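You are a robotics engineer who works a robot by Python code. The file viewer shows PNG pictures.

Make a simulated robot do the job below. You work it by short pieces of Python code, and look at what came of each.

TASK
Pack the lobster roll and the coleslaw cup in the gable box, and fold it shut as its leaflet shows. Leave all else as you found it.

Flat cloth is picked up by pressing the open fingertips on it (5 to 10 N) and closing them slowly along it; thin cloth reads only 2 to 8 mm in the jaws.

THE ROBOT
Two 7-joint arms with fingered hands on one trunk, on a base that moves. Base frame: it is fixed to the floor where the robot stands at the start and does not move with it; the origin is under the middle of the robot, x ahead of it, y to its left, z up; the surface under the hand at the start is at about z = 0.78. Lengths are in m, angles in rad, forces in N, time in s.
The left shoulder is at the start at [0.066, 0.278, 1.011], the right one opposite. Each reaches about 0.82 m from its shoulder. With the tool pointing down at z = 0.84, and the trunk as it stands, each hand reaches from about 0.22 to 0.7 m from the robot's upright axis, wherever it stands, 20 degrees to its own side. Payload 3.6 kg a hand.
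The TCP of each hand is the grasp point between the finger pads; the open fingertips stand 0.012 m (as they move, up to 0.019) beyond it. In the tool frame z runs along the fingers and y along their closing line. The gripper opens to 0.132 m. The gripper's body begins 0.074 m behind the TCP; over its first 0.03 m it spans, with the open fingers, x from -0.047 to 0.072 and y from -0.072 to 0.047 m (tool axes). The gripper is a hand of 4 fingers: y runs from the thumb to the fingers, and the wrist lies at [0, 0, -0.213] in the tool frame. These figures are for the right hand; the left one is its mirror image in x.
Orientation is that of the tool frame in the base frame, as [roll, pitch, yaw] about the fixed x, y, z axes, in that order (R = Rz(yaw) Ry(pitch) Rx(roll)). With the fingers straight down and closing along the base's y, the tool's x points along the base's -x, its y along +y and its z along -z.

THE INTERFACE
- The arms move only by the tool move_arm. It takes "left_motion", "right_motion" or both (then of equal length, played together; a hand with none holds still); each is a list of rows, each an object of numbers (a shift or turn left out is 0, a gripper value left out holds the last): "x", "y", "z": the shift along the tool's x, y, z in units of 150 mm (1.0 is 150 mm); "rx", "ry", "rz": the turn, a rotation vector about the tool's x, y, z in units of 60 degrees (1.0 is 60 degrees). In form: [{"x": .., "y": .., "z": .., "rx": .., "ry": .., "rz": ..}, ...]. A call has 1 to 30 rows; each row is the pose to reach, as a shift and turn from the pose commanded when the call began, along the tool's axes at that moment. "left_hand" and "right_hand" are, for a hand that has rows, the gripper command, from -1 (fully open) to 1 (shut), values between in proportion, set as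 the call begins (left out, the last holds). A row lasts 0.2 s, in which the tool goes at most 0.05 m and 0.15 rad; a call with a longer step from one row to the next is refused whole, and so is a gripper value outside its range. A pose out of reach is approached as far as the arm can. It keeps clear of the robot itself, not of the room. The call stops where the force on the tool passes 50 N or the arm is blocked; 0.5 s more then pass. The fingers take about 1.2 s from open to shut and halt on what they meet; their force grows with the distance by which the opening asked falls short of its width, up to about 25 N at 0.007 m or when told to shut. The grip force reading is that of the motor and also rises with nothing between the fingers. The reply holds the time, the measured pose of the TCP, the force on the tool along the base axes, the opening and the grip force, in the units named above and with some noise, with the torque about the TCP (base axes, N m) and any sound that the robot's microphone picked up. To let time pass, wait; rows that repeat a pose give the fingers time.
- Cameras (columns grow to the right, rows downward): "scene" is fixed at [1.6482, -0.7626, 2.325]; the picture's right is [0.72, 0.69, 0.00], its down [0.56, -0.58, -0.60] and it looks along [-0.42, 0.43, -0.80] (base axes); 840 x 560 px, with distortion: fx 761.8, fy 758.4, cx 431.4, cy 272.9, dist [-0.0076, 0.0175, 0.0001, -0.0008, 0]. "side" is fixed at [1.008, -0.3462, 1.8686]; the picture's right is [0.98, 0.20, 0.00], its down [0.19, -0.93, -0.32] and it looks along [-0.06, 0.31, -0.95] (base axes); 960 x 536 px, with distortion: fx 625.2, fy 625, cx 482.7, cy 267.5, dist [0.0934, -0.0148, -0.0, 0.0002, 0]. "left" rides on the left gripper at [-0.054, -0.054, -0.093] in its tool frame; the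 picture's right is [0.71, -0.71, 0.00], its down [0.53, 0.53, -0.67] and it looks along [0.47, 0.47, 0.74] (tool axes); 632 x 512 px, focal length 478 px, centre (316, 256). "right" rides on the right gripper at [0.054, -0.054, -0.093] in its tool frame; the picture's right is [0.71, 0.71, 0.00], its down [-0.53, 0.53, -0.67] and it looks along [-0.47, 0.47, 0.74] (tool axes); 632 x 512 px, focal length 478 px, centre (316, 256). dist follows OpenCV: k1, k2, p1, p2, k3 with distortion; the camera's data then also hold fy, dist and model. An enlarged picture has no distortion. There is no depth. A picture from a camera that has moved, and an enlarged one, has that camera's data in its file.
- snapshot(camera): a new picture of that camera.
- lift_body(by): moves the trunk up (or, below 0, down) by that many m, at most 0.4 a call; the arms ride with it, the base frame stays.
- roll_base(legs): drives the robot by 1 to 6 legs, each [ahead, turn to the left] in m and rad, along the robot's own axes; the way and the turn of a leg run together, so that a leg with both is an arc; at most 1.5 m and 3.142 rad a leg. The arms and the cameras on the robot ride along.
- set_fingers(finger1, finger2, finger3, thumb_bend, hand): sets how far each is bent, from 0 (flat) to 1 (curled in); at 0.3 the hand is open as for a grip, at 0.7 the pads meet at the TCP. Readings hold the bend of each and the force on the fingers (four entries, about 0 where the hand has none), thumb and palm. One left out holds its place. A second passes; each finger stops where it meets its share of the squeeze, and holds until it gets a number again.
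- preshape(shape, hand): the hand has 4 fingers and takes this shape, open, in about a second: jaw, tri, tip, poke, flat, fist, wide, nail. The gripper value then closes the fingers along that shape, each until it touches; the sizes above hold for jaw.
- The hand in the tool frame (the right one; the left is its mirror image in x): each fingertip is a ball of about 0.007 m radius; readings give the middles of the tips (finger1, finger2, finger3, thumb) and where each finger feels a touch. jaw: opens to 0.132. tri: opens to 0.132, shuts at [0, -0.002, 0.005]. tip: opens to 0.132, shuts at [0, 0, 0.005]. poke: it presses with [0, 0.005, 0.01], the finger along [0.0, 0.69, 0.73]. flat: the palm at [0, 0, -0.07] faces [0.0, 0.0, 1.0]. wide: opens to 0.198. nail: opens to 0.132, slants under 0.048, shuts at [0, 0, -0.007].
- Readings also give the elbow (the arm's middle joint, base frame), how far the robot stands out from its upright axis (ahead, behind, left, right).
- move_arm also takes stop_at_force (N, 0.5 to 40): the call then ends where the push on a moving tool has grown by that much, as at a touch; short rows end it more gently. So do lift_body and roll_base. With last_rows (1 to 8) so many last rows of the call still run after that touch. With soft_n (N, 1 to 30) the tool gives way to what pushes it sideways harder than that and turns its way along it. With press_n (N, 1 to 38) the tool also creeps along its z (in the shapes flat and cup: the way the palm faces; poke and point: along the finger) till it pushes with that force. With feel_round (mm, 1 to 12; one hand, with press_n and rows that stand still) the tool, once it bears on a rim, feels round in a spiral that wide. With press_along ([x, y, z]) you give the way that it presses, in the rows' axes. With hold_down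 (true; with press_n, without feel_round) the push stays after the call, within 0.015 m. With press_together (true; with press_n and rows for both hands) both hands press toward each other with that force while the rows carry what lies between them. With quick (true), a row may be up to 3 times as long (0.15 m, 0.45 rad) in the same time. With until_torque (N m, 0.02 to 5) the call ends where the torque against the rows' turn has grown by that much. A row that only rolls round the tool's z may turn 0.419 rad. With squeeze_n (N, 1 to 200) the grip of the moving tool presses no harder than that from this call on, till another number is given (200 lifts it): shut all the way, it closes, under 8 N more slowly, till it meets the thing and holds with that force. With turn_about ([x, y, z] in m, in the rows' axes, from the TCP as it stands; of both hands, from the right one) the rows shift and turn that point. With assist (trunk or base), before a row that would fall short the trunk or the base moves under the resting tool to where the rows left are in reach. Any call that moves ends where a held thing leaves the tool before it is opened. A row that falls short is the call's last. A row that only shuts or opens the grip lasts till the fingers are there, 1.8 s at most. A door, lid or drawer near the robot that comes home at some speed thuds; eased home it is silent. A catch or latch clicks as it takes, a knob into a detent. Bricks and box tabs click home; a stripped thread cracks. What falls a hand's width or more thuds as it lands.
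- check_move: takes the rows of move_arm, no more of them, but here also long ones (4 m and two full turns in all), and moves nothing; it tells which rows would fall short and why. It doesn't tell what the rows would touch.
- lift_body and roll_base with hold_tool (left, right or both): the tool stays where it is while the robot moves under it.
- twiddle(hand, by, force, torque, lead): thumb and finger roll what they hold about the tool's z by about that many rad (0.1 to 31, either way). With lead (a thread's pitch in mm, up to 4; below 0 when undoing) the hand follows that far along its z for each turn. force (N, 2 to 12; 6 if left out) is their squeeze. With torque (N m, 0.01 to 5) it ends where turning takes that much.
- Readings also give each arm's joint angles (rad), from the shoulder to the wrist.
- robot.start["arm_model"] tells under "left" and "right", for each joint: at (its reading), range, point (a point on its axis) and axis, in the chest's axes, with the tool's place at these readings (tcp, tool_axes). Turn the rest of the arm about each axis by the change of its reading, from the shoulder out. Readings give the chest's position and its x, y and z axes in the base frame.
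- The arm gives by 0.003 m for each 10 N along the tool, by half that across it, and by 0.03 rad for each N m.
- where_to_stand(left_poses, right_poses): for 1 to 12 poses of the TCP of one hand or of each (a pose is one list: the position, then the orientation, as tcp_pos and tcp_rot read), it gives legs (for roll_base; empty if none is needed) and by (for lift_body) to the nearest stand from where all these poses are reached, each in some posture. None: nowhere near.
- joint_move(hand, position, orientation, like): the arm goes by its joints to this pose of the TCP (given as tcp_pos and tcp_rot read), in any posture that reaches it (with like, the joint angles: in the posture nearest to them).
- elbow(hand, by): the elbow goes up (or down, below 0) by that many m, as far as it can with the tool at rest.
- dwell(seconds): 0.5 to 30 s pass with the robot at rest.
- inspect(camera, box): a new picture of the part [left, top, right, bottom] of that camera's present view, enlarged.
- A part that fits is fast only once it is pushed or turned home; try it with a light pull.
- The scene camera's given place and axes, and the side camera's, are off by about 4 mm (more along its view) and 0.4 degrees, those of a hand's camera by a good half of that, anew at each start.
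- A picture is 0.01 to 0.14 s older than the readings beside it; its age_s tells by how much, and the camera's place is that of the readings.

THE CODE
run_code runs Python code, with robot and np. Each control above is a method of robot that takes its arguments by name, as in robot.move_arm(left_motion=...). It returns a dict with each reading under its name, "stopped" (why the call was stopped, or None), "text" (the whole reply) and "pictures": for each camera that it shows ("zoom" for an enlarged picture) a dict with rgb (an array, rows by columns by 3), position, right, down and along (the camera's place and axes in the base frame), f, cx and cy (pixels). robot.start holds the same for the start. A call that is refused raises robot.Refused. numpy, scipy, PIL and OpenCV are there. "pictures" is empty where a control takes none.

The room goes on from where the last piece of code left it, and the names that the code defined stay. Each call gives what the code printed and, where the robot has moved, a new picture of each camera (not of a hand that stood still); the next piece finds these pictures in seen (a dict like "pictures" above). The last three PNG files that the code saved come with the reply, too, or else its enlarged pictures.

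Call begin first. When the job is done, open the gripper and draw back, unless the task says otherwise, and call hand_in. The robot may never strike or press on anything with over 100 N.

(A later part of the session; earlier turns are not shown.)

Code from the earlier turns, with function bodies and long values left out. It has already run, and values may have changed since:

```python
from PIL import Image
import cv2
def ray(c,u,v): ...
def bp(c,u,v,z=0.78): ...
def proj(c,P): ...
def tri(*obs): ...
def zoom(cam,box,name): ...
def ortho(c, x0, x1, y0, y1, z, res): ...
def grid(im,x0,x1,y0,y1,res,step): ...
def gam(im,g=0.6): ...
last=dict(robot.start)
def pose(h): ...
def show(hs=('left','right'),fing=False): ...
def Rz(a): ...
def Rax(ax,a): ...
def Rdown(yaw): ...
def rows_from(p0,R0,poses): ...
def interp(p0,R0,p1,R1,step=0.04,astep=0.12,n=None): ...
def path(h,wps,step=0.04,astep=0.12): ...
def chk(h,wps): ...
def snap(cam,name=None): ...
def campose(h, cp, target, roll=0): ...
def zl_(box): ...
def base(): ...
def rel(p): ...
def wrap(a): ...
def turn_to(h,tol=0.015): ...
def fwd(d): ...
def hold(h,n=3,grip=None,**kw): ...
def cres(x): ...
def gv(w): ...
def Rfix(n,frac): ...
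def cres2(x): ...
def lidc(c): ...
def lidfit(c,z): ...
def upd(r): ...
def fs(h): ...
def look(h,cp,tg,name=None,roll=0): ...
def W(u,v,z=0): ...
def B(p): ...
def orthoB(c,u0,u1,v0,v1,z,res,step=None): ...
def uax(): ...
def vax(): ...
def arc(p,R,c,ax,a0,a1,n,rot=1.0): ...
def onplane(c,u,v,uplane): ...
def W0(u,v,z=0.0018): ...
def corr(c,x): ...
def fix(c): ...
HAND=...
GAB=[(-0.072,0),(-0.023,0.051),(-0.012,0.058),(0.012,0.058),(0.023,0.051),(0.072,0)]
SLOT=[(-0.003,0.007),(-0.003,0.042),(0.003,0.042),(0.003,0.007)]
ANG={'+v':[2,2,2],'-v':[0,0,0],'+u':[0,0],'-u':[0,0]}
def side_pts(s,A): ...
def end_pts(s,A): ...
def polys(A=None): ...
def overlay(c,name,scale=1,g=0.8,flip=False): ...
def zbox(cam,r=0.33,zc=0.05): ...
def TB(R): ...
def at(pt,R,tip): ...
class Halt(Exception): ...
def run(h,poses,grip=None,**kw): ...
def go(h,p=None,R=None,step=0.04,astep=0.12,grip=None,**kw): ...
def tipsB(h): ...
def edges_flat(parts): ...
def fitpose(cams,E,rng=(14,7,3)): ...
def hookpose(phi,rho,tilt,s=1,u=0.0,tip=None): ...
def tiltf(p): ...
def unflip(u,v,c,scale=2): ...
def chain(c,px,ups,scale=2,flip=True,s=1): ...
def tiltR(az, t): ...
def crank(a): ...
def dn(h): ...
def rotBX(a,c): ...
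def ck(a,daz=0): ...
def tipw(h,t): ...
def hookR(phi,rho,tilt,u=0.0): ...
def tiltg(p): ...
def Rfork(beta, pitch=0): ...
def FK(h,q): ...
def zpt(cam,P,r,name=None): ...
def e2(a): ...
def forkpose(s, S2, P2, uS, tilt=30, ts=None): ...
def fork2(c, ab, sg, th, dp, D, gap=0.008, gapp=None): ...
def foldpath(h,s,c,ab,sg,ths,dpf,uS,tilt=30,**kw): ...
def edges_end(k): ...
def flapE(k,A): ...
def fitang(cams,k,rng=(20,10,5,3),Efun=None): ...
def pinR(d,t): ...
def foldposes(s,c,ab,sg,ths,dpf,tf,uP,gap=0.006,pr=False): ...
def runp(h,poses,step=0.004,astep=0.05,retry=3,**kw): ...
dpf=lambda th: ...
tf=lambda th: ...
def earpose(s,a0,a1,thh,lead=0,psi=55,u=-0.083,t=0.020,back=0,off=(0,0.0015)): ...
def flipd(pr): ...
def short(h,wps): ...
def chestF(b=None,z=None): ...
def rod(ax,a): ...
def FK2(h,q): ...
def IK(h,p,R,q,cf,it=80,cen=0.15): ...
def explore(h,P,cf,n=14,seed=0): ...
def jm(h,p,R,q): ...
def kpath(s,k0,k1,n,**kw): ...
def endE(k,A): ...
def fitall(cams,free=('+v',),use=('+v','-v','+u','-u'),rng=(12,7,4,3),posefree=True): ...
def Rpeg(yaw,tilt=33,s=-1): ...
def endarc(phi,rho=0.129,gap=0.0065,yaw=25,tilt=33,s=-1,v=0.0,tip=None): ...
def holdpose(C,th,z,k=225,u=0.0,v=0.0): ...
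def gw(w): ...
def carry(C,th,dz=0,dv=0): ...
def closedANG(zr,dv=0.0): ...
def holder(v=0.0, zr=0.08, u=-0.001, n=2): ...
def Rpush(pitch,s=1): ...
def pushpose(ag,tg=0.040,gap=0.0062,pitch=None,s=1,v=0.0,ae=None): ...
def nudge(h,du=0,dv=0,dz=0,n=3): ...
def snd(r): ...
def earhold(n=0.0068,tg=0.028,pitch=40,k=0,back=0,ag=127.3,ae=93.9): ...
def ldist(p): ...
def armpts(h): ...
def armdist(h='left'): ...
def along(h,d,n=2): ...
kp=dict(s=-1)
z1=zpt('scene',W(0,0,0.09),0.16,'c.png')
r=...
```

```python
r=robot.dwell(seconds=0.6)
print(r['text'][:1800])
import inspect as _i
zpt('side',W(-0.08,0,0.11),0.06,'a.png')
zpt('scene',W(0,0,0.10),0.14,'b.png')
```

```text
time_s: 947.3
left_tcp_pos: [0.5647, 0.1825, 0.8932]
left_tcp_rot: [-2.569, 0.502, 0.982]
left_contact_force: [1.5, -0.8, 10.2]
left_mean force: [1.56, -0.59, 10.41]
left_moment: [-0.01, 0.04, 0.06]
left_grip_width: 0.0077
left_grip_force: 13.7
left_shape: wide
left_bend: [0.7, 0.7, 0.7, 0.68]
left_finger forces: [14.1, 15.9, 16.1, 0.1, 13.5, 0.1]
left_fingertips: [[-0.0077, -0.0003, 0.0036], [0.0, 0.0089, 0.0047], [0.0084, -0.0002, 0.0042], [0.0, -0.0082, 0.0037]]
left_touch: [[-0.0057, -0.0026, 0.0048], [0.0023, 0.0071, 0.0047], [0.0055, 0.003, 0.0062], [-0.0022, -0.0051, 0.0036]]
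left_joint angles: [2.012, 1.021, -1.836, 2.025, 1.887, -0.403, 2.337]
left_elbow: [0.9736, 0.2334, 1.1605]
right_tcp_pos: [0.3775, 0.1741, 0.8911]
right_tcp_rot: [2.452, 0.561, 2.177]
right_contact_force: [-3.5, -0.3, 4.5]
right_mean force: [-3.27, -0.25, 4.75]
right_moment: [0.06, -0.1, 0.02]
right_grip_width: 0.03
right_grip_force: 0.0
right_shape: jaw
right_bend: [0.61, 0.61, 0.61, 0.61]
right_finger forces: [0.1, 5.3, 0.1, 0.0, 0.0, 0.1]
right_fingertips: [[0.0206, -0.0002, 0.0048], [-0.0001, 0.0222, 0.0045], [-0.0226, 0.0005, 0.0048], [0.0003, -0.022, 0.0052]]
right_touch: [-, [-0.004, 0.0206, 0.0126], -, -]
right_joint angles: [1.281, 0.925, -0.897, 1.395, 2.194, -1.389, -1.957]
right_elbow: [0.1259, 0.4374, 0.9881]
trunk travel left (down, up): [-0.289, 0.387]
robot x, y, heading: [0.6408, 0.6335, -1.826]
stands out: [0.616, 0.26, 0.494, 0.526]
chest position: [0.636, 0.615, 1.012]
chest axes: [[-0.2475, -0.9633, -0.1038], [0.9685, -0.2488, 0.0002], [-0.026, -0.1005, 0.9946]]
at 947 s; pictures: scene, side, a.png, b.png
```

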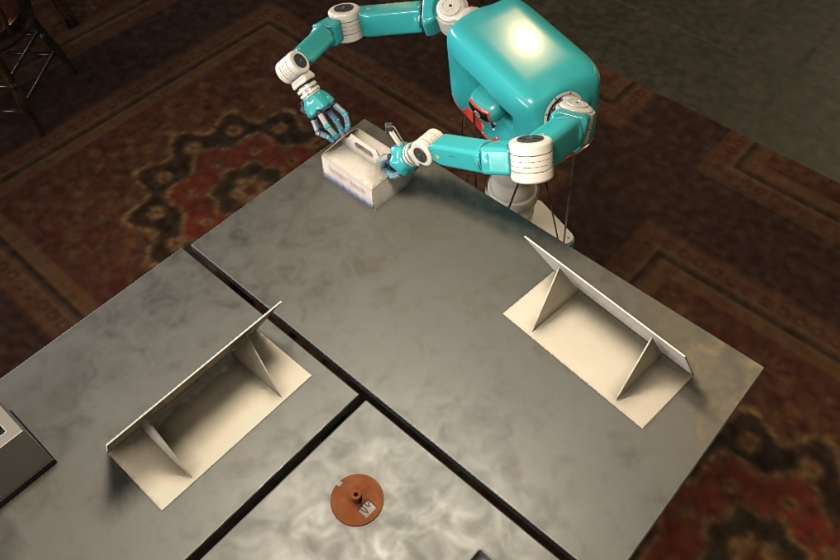

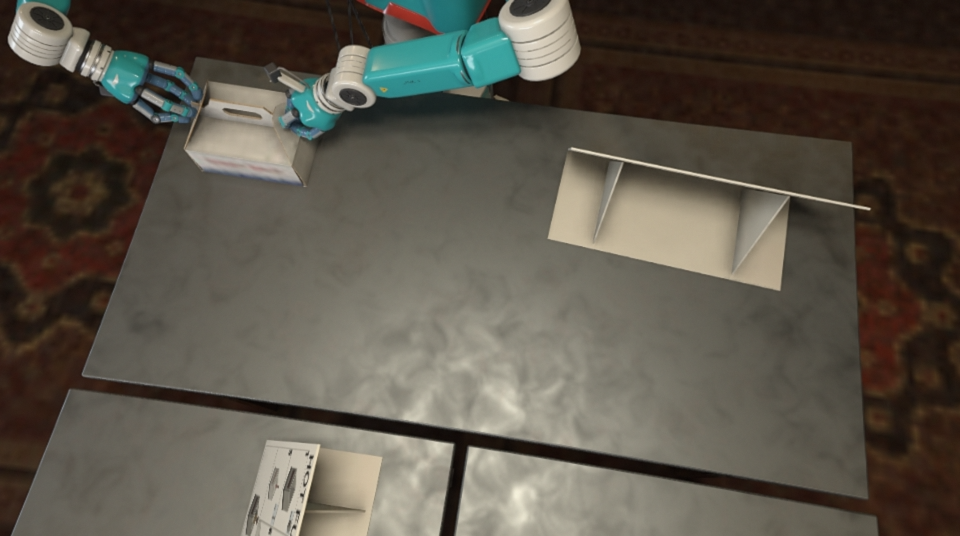

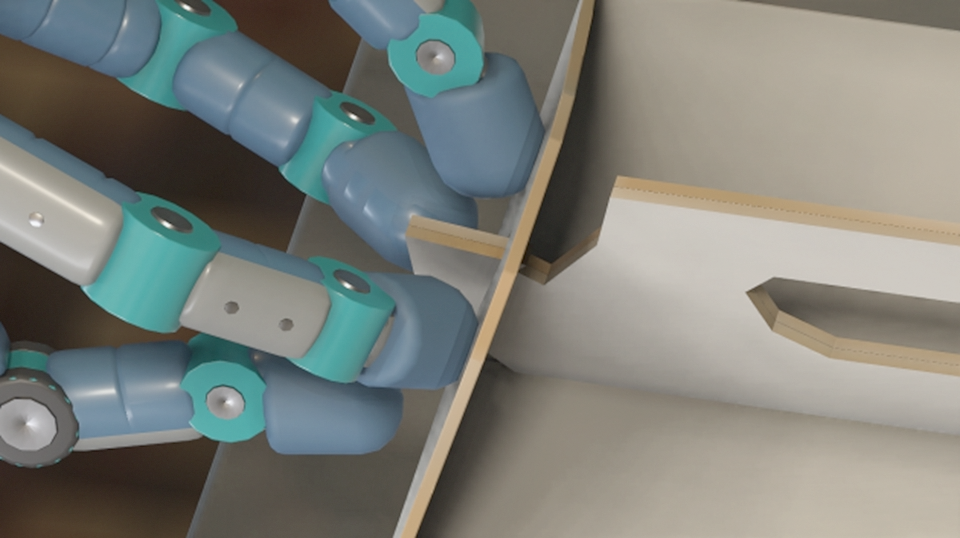

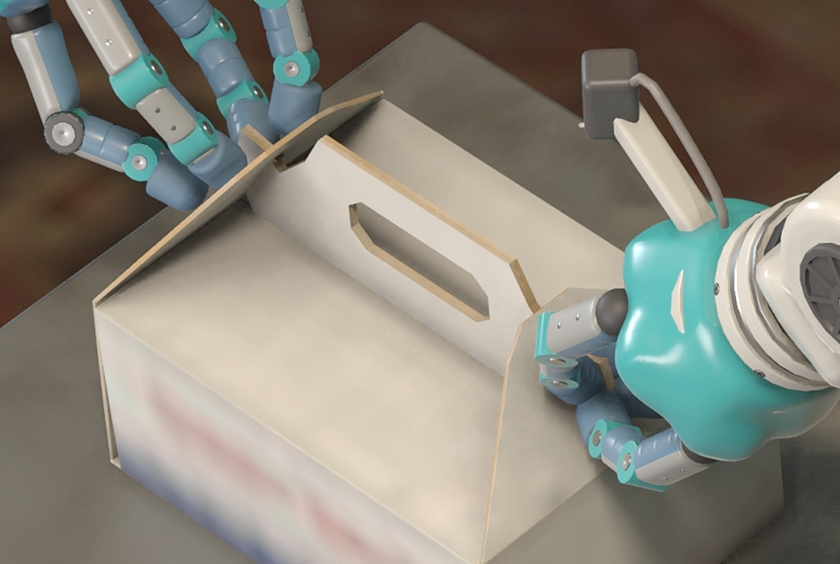

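```python
def rep(r,tag=''):
    print(tag,'L',np.round(r['left_tcp_pos'],4),r.get('left_mean force',r['left_contact_force']),'R',np.round(r['right_tcp_pos'],4),r.get('right_mean force',r['right_contact_force']),r['right_finger forces'][:3]); snd(r)
r=nudge('left',dz=0.0026); rep(r,'ease')
for ag in (121,123):
    r=runp('right',[pushpose(ag,s=-1)],step=0.002); snd(r)
    r=hold('right',3); rep(r,ag)
zpt('side',W(-0.08,0,0.11),0.06,'a.png')
zpt('scene',W(-0.07,0,0.11),0.06,'b.png')
```

```text
ease L [0.5647 0.1825 0.8934] [1.9, -2.2, 5.5] R [0.3774 0.1739 0.8909] [-3.3, -0.1, 4.4] [0.1, 5.3, 0.1]
121 L [0.565  0.1826 0.8933] [2.22, -2.04, 6.01] R [0.3776 0.1726 0.892 ] [-6.16, 2.21, 6.24] [0.1, 8.7, 0.2]
123 L [0.5656 0.1826 0.8934] [3.54, -1.44, 5.49] R [0.3795 0.1733 0.8927] [-9.72, 2.33, 9.97] [0.1, 9.2, 4.4]
at 952 s; pictures: scene, right, side, a.png, b.png
```

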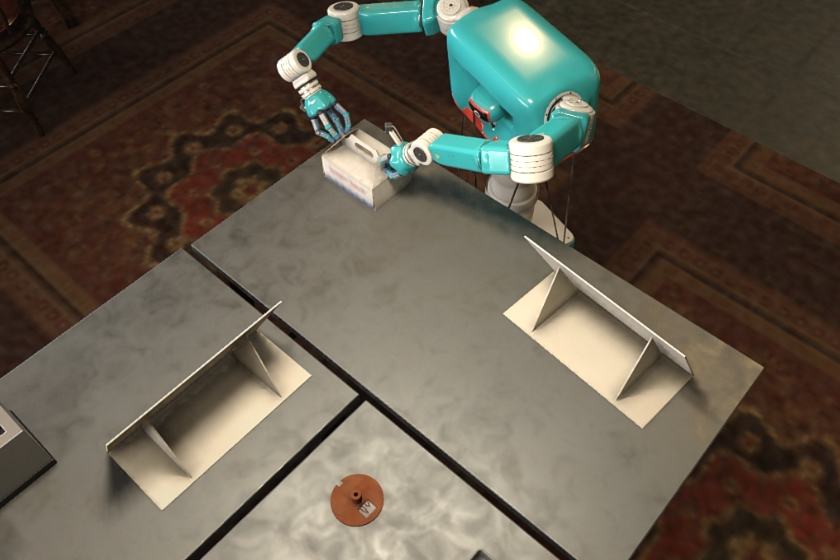

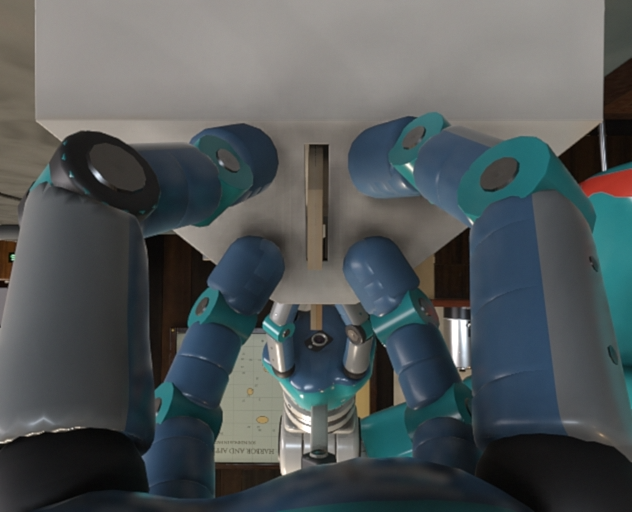

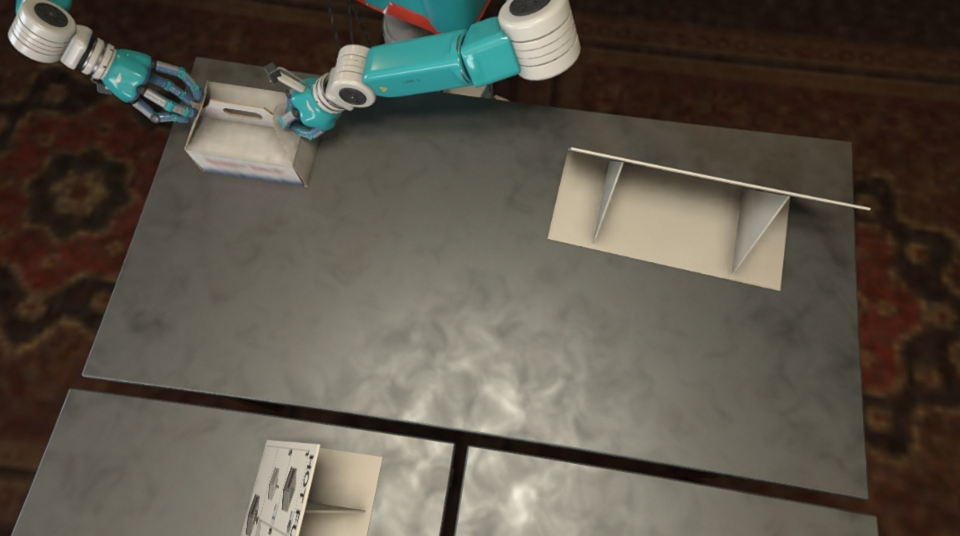

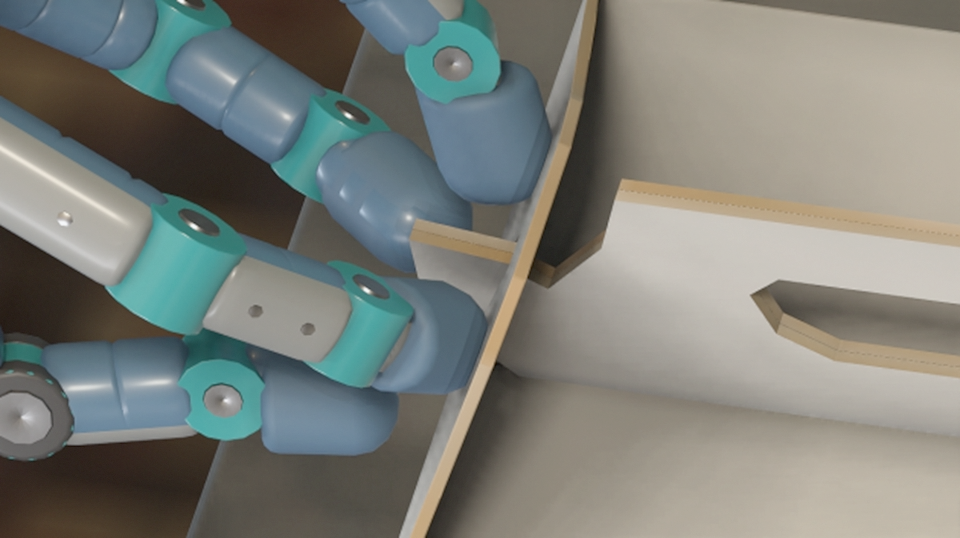

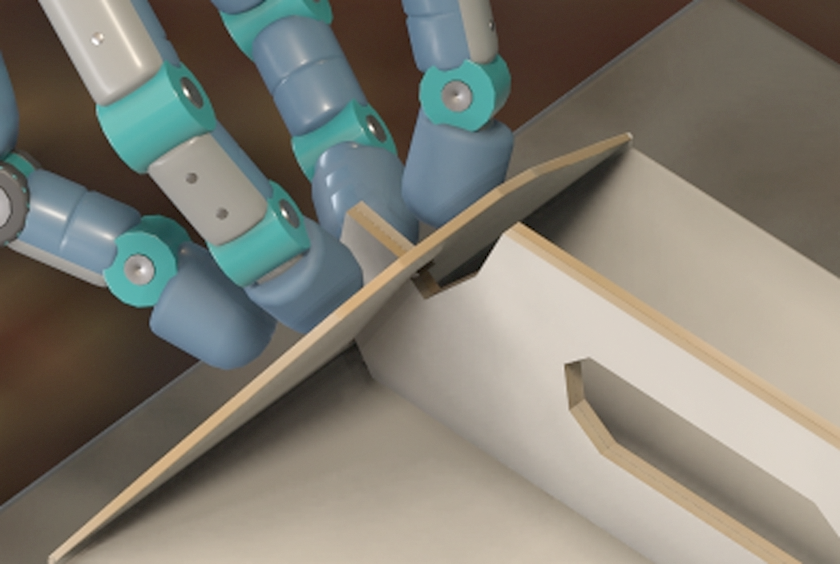

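```python
z=robot.inspect(camera='right',box=[230,110,410,350])['pictures']['zoom']; Image.fromarray(gam(z['rgb'],0.7)).save('a.png')
zs=zpt('side',W(-0.072,0,0.115),0.03,'b.png')
zs2=zpt('scene',W(-0.072,0,0.115),0.035,'c.png')
print(ANG)
```

```text
{'+v': [89.68306971824967, 177.5943060065367, 90.0], '-v': [89.68306971824967, 177.5943060065367, 90.0], '+u': [93.2, 127.0], '-u': [62.7, 62.1]}
at 952 s; pictures: a.png, b.png, c.png
```

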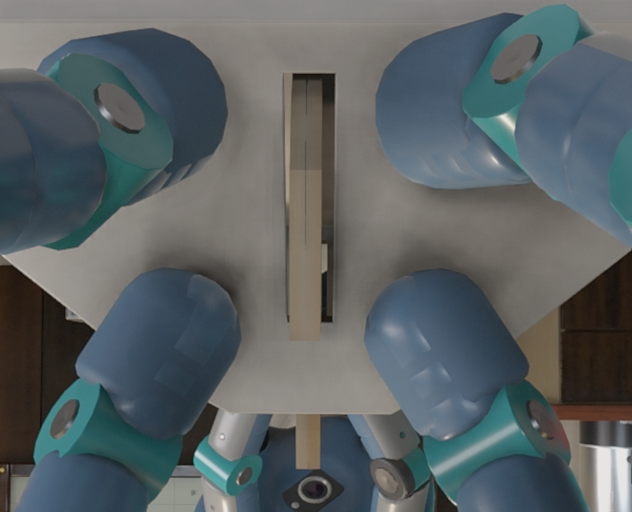

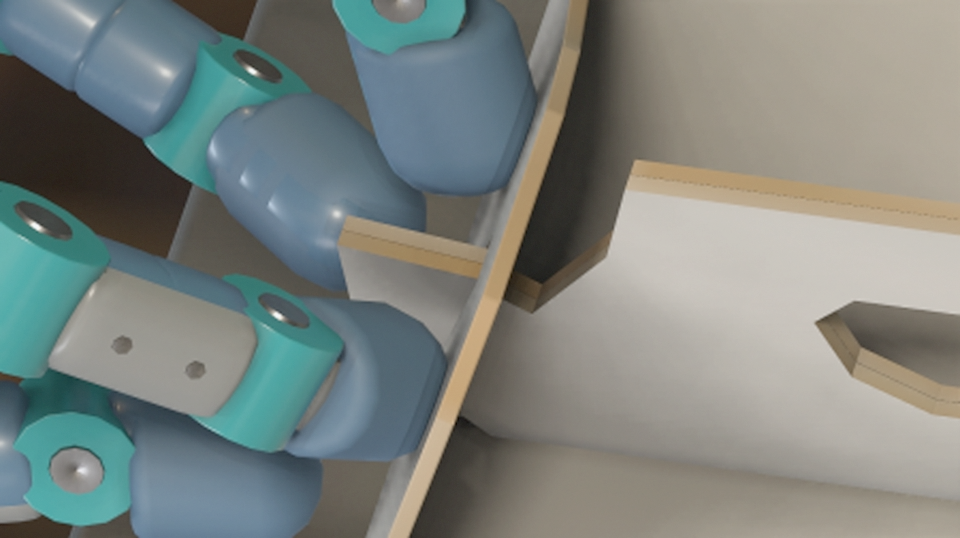

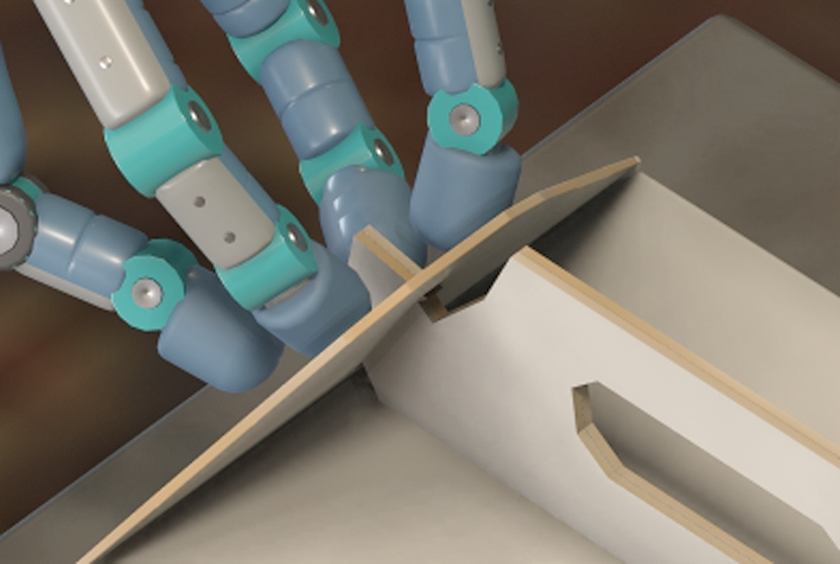

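```python
print(HAND); print(GAB); print(SLOT)
ANG['-u']=[93.5,121.5]
za=zpt('side',W(0,0,0.08),0.16); zb=zpt('scene',W(0,0,0.08),0.16)
fitall([za,zb],free=('-u','+u'),rng=(7,4,3))
```

```text
[(-0.086, 0), (-0.094, 0.019), (-0.088, 0.039), (-0.07, 0.035), (-0.072, 0.033), (-0.069, 0.0305), (-0.055, 0.044), (-0.047, 0.0595), (0.047, 0.0595), (0.055, 0.044), (0.069, 0.0305), (0.072, 0.033), (0.07, 0.035), (0.088, 0.039), (0.094, 0.019), (0.086, 0)]
[(-0.072, 0), (-0.023, 0.051), (-0.012, 0.058), (0.012, 0.058), (0.023, 0.051), (0.072, 0)]
[(-0.003, 0.007), (-0.003, 0.042), (0.003, 0.042), (0.003, 0.007)]
pose [0.4764 0.1754] 0.0388 d [ 2.1 -0.6  0.5] {'-u': [94.5, 120.9], '+u': [93.9, 126.5]} inl 196 of 293
at 952 s; pictures: 942_zoom.png, 943_zoom.png
```

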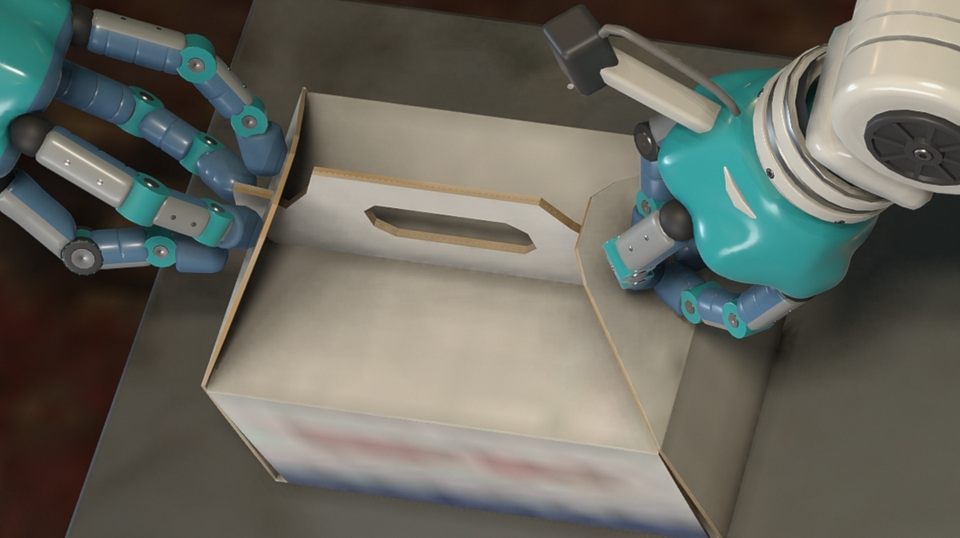

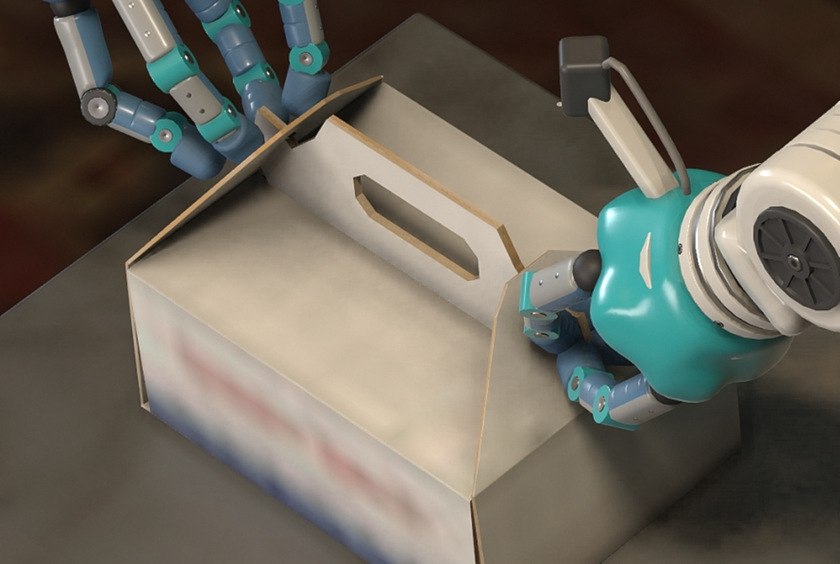

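```python
p,R=pose('right'); pt,Rt=pushpose(117,s=-1); print(p,pt)
r=runp('right',[(pt,Rt)],step=0.002); snd(r); r=hold('right',3); rep(r,'eased')
r=nudge('left',dz=0.0008); rep(r,'up')
print(r['left_touch'],r['left_finger forces'])
r=hold('left',5,gw(0.020)); rep(r,'open'); print(r['left_touch'],r['left_finger forces'],r['left_fingertips'])
zs=zpt('side',W(0,0,0.10),0.13,'a.png')
zs2=zpt('side',W(-0.072,0,0.115),0.03,'b.png')
```

```text
[0.3795 0.1733 0.8927] [0.3796 0.1716 0.8905]
eased L [0.5658 0.1826 0.8933] [4.24, -1.26, 5.53] R [0.3812 0.1717 0.8899] [-8.92, 2.11, 8.75] [0.0, 12.1, 0.0]
up L [0.5659 0.1826 0.8933] [4.0, -1.0, 4.5] R [0.3815 0.1715 0.8897] [-8.8, 1.4, 8.7] [0.1, 10.7, 0.9]
[[-0.0053, -0.0027, 0.0049], [0.0018, 0.0048, 0.0052], [0.0067, 0.0031, 0.005], [-0.0022, -0.005, 0.004]] [15.1, 14.3, 13.6, 0.0, 14.3, 0.1]
open L [0.5642 0.1827 0.8918] [2.53, -0.4, 1.61] R [0.3824 0.1713 0.8871] [-6.03, 1.38, 7.56] [0.0, 7.1, 0.0]
[[-0.0069, -0.0038, 0.0032], [0.0046, 0.0072, 0.0026], [0.0075, 0.0042, 0.0023], [-0.0038, -0.0128, 0.0096]] [0.5, 0.2, 0.7, 0.0, 1.8, 0.1] [[-0.0118, -0.0003, 0.0032], [-0.0003, 0.011, 0.0026], [0.011, -0.0008, 0.0035], [-0.0002, -0.0127, 0.0025]]
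at 958 s; pictures: scene, right, left, side, a.png, b.png
```

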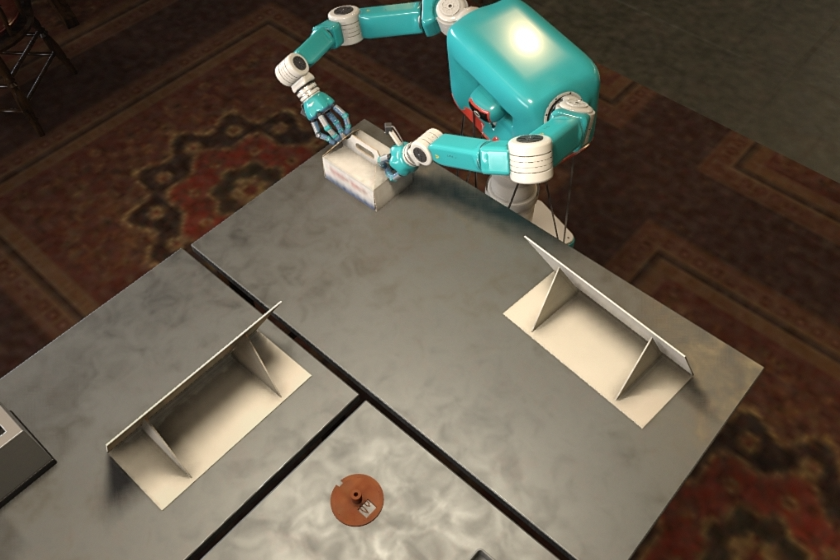

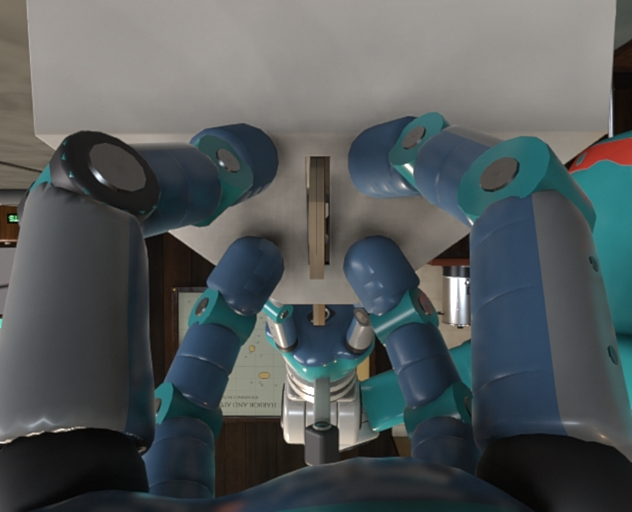

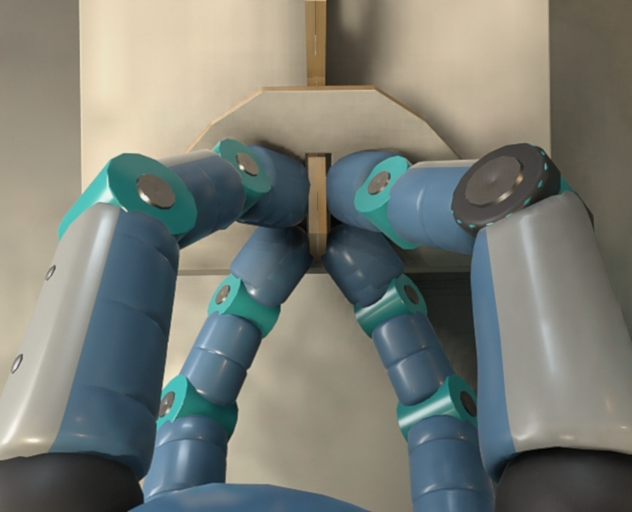

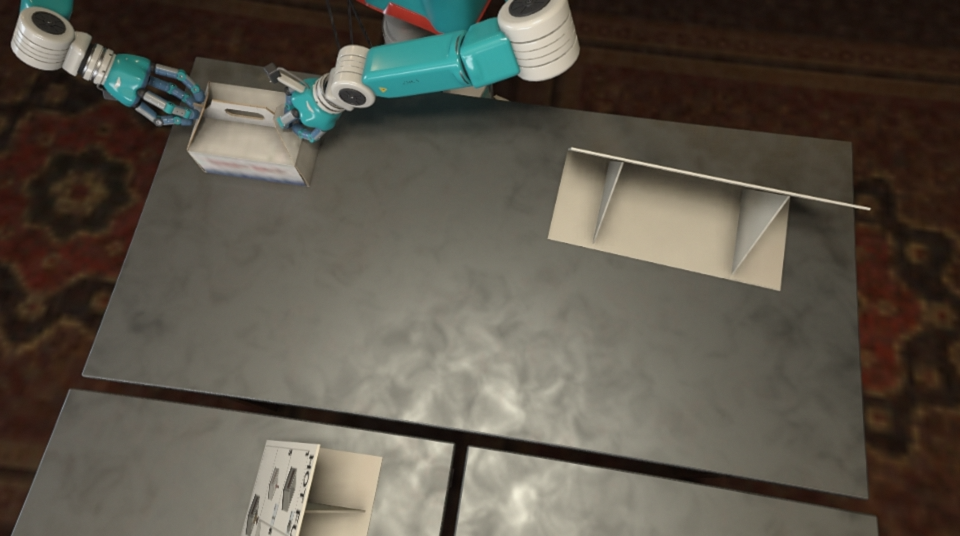

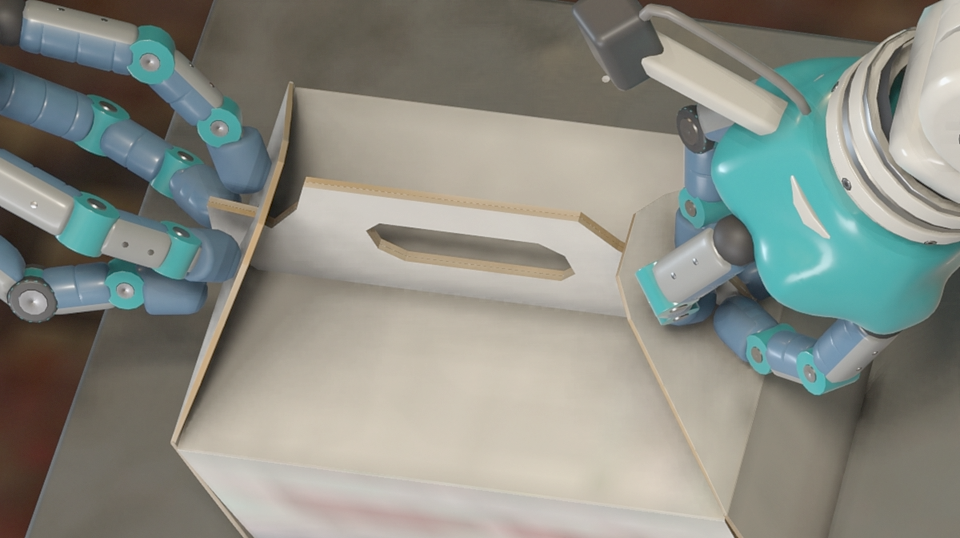

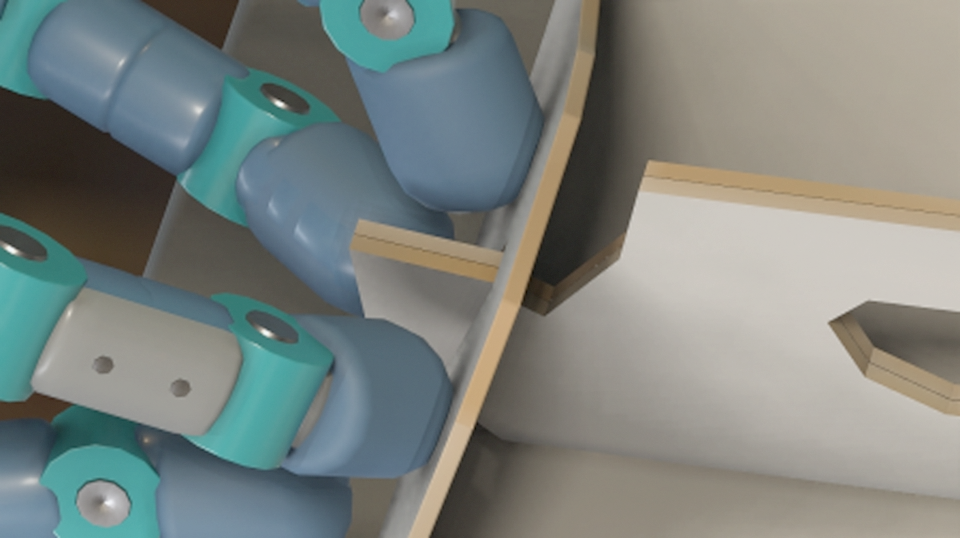

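```python
zz=[zs2]
for k in range(4):
    r=nudge('right',du=-0.0013,dv=0.0003,dz=0.0011); rep(r,k)
    zz.append(zpt('side',W(-0.072,0,0.115),0.03))
def mont(zl,name,nc=2,sc=0.5):
    ims=[cv2.resize(gam(z['rgb'],0.7),None,fx=sc,fy=sc,interpolation=cv2.INTER_AREA) for z in zl]
    while len(ims)%nc: ims.append(ims[0]*0)
    Image.fromarray(np.vstack([np.hstack(ims[i:i+nc]) for i in range(0,len(ims),nc)])).save(name)
mont(zz[1:],'a.png',2,0.7)
```

```text
0 L [0.5647 0.1825 0.892 ] [3.6, -0.8, 2.0] R [0.3823 0.1719 0.8883] [-2.4, -0.5, 3.1] [0.1, 2.7, 1.2]
1 L [0.5664 0.1824 0.8926] [3.7, 0.2, 1.6] R [0.3807 0.1724 0.8874] [-0.1, -0.6, 0.7] [0.1, 1.1, 0.2]
2 L [0.5664 0.1823 0.8925] [2.9, 0.8, 1.2] R [0.3815 0.171  0.8882] [-0.6, -0.6, 0.7] [0.1, 0.8, 0.1]
3 L [0.5663 0.1823 0.8925] [2.5, -0.1, 1.9] R [0.3803 0.1719 0.889 ] [1.0, 0.4, -0.4] [0.0, 0.9, 0.0]
at 962 s; pictures: scene, side, a.png
```

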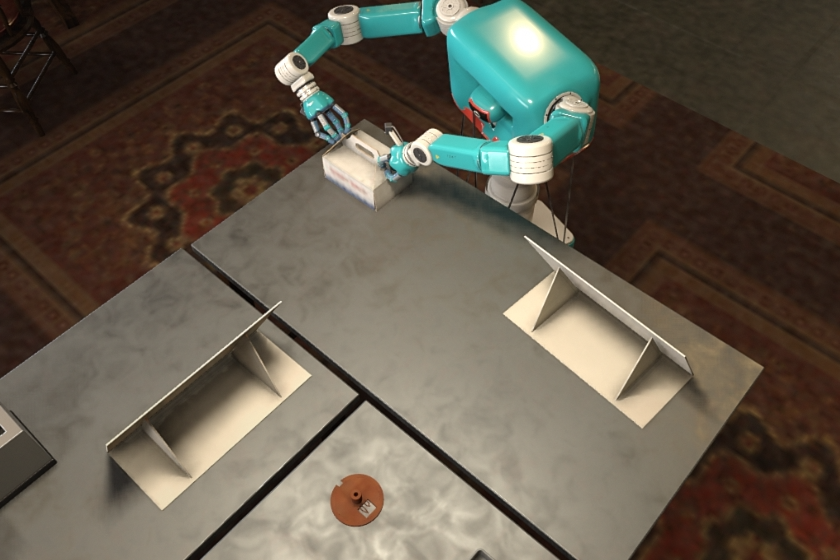

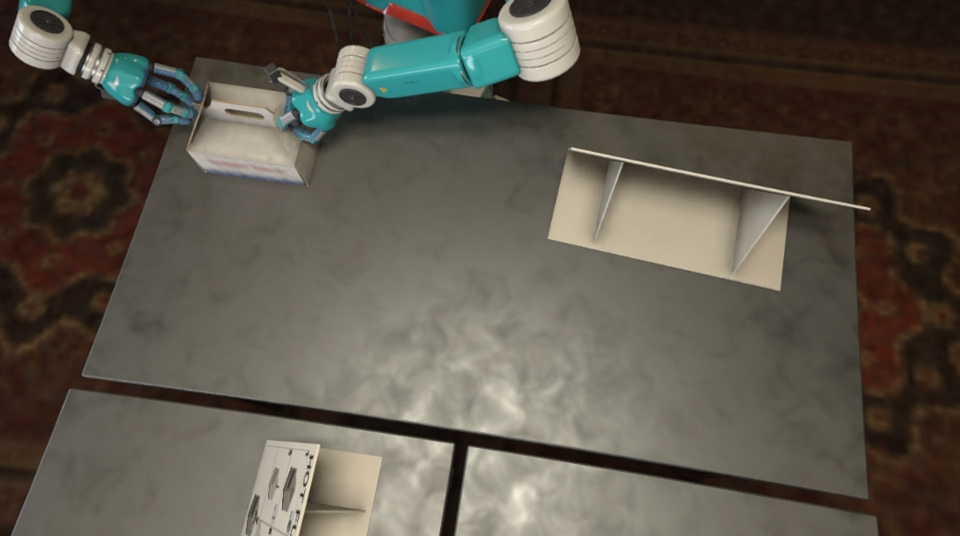

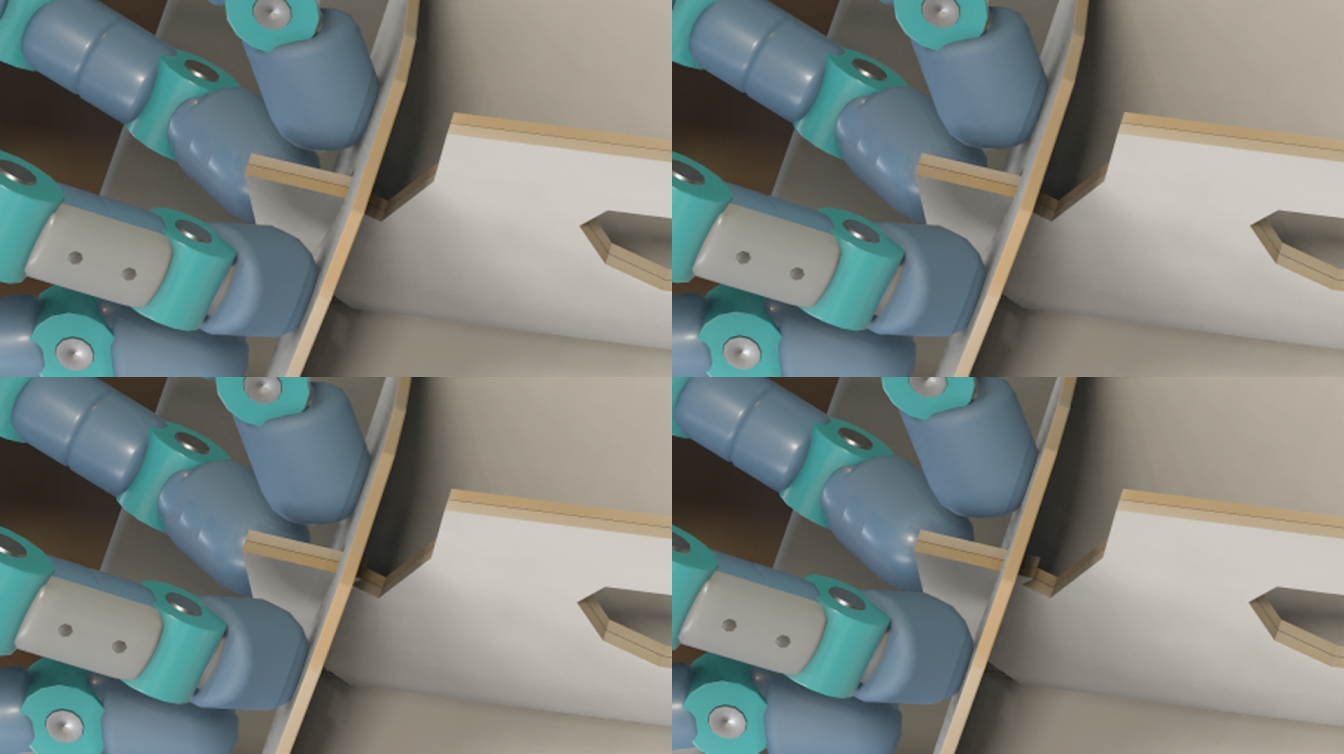

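```python
r=along('left',-0.0025); rep(r,'back'); print(r['left_finger forces'])
r=hold('left',6,1.0,squeeze_n=14); rep(r,'pinch'); print(r['left_finger forces'],r['left_touch'],r['left_grip_width'])
PZ=W(-0.06,-0.02,0.10)
def zfix(): return zpt('side',PZ,0.075)
def track(z0,z1,P,h=28):
    m=proj(fix(z0),P)[0]; x,y=int(m[0]),int(m[1]); g0=cv2.cvtColor(z0['rgb'],cv2.COLOR_RGB2GRAY); g1=cv2.cvtColor(z1['rgb'],cv2.COLOR_RGB2GRAY)
    T=g0[y-h:y+h,x-h:x+h]; S=40; y0=max(0,y-h-S); x0=max(0,x-h-S); M=cv2.matchTemplate(g1[y0:y+h+S,x0:x+h+S],T,cv2.TM_CCOEFF_NORMED); j,i=np.unravel_index(M.argmax(),M.shape)
    def sub(a,b,c): return 0.5*(a-c)/(a-2*b+c+1e-9)
    return np.array([x0+i+sub(*M[j,i-1:i+2])-(x-h),y0+j+sub(*M[j-1:j+2,i])-(y-h)])
def jac(z,P):
    c=fix(z); m=proj(c,P)[0]; return np.array([proj(c,P+d*0.001)[0]-m for d in (uax(),vax(),np.array([0,0,1.]))])
z0=zfix(); Ph=W(-0.047,0,0.142); Pc=W(-0.095,-0.072,0.081); print(jac(z0,Ph).round(1),proj(fix(z0),Ph),proj(fix(z0),Pc))
Image.fromarray(gam(z0['rgb'],0.7)).save('a.png')
for k in range(3):
    r=nudge('left',dz=-0.0012); z1=zfix(); rep(r,k); print('   handle',track(z0,z1,Ph).round(1),'corner',track(z0,z1,Pc).round(1),r['left_finger forces'])
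Image.fromarray(gam(z1['rgb'],0.7)).save('b.png')
```

```text
back L [0.567  0.1827 0.8934] [0.4, 0.1, -0.2] R [0.3805 0.1718 0.8891] [-0.8, 0.8, 0.4] [0.0, 0.8, 0.0]
[0.1, 0.0, 0.0, 0.0, 0.8, 0.0]
pinch L [0.567  0.1826 0.8931] [0.32, 0.57, 0.04] R [0.3804 0.1718 0.8892] [-0.68, 0.04, 0.73] [0.0, 1.0, 0.1]
   >> heard: click, click, click, click
[8.9, 8.7, 9.5, 0.0, 8.2, 0.0] [[-0.0039, -0.0035, 0.0043], [0.0029, 0.0045, 0.0041], [0.0066, 0.0031, 0.0046], [-0.0029, -0.007, 0.0031]] 0.0169
[[ 5.2  0.8]
 [ 1.6 -4.6]
 [-2.2 -3. ]] [[492.3689  69.9896]] [[268.5031 531.0041]]
0 L [0.5671 0.1826 0.893 ] [-1.2, -0.1, 2.9] R [0.3804 0.172  0.8891] [-0.7, -0.1, 0.3] [0.0, 0.3, 0.7]
Traceback (most recent call last):
  File "code169", line 15, in <module>
    r=nudge('left',dz=-0.0012); z1=zfix(); rep(r,k); print('   handle',track(z0,z1,Ph).round(1),'corner',track(z0,z1,Pc).round(1),r['left_finger forces'])
                                                                                                         ~~~~~^^^^^^^^^^
  File "code169", line 9, in track
    return np.array([x0+i+sub(*M[j,i-1:i+2])-(x-h),y0+j+sub(*M[j-1:j+2,i])-(y-h)])
                                                        ~~~^^^^^^^^^^^^^^^
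TypeError: track.<locals>.sub() missing 1 required positional argument: 'c'
at 965 s; pictures: scene, left, side, a.png
```

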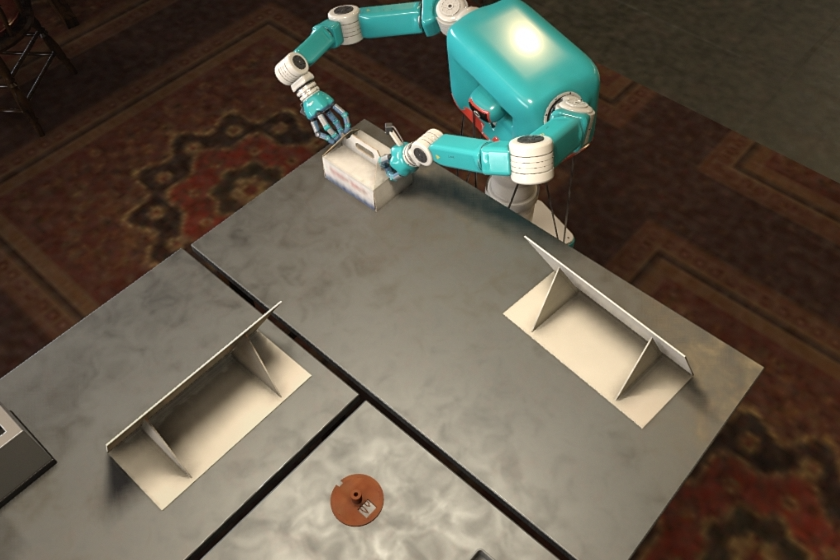

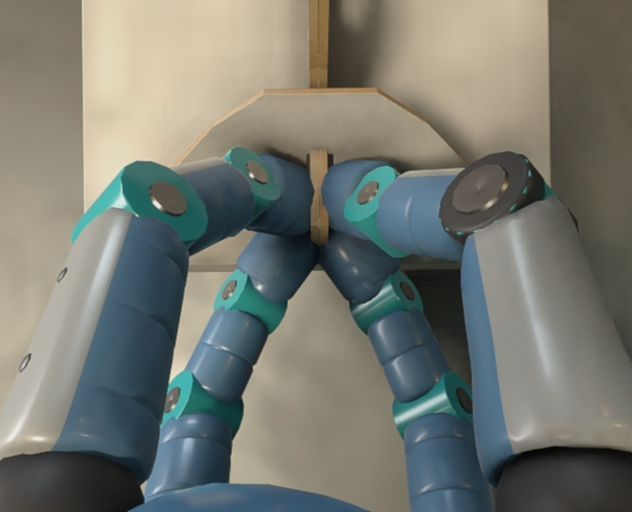

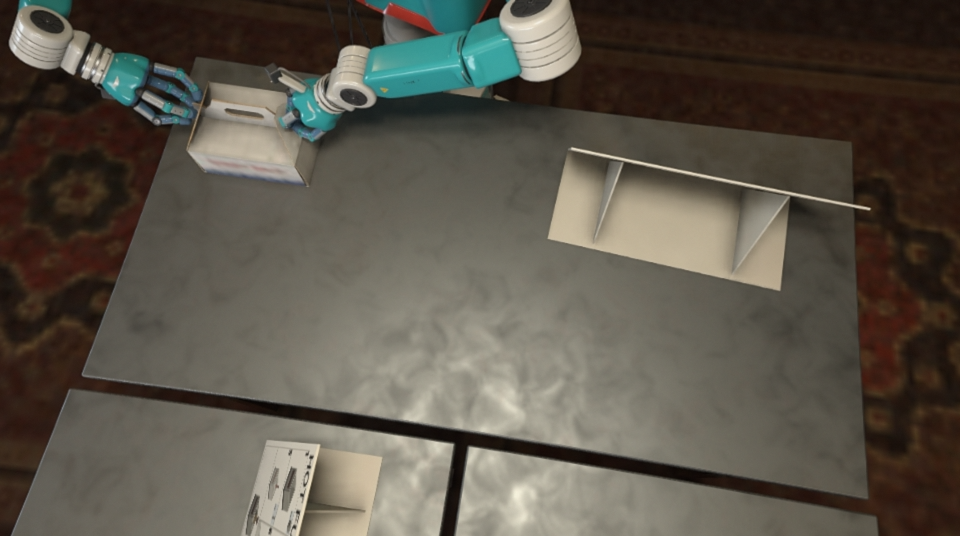

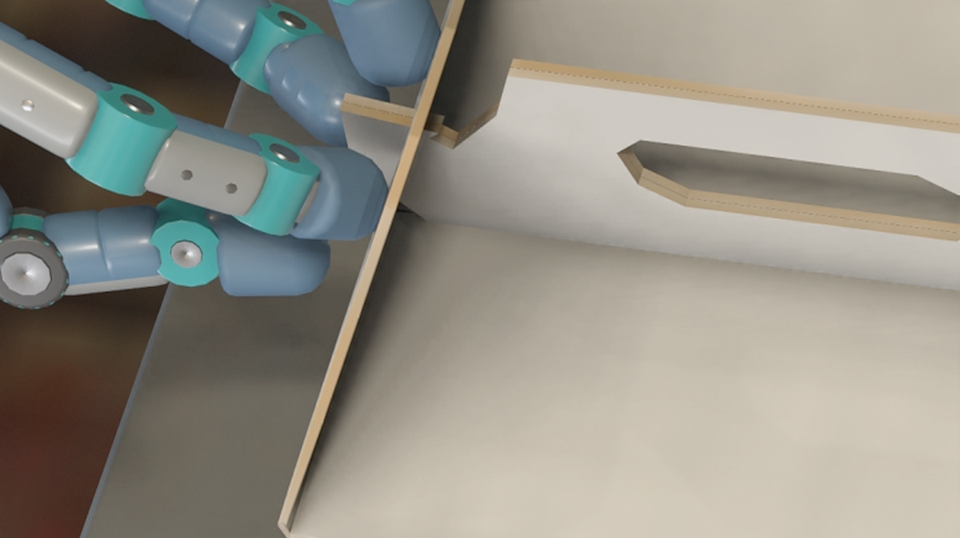

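```python
print('handle so far',track(z0,z1,Ph).round(1))
PZ=W(-0.06,-0.035,0.10)
def zfix(): return zpt('side',PZ,0.09)
z0=zfix(); print(jac(z0,Ph).round(1),proj(fix(z0),Ph),proj(fix(z0),Pc))
for k in range(2):
    r=nudge('left',dz=-0.0012); r=hold('left',3); z1=zfix(); rep(r,k); print('   handle',track(z0,z1,Ph,20).round(1),'corner',track(z0,z1,Pc,20).round(1),r['left_finger forces'],r['left_touch'])
Image.fromarray(gam(z1['rgb'],0.7)).save('b.png')
zl=robot.snapshot(camera='left')
```

```text
handle so far [0.1 0.2]
[[ 4.3  0.6]
 [ 1.3 -3.8]
 [-1.8 -2.5]] [[508.3571  51.2801]] [[322.8277 433.3471]]
0 L [0.5671 0.1826 0.8929] [-0.8, 0.54, 2.75] R [0.3804 0.172  0.889 ] [-0.57, -0.05, 0.79] [0.1, 0.6, 0.0]
   handle [0.  0.8] corner [0.2 0.1] [8.9, 12.2, 12.0, 0.0, 9.1, 0.1] [[-0.0052, -0.0018, 0.0039], [0.0024, 0.0053, 0.005], [0.0075, 0.003, 0.0053], [-0.0031, -0.0077, 0.0026]]
1 L [0.5669 0.1832 0.8933] [0.54, -0.8, 4.46] R [0.3805 0.172  0.8891] [-0.82, 0.01, 0.35] [0.0, 0.7, 0.0]
   handle [0.2 1.2] corner [0.4 0.1] [9.4, 13.4, 12.6, 0.0, 9.2, 0.0] [[-0.0048, -0.0025, 0.0039], [0.0039, 0.0055, 0.0046], [0.0069, 0.0024, 0.0049], [-0.003, -0.007, 0.0029]]
at 969 s; pictures: scene, side, b.png
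```

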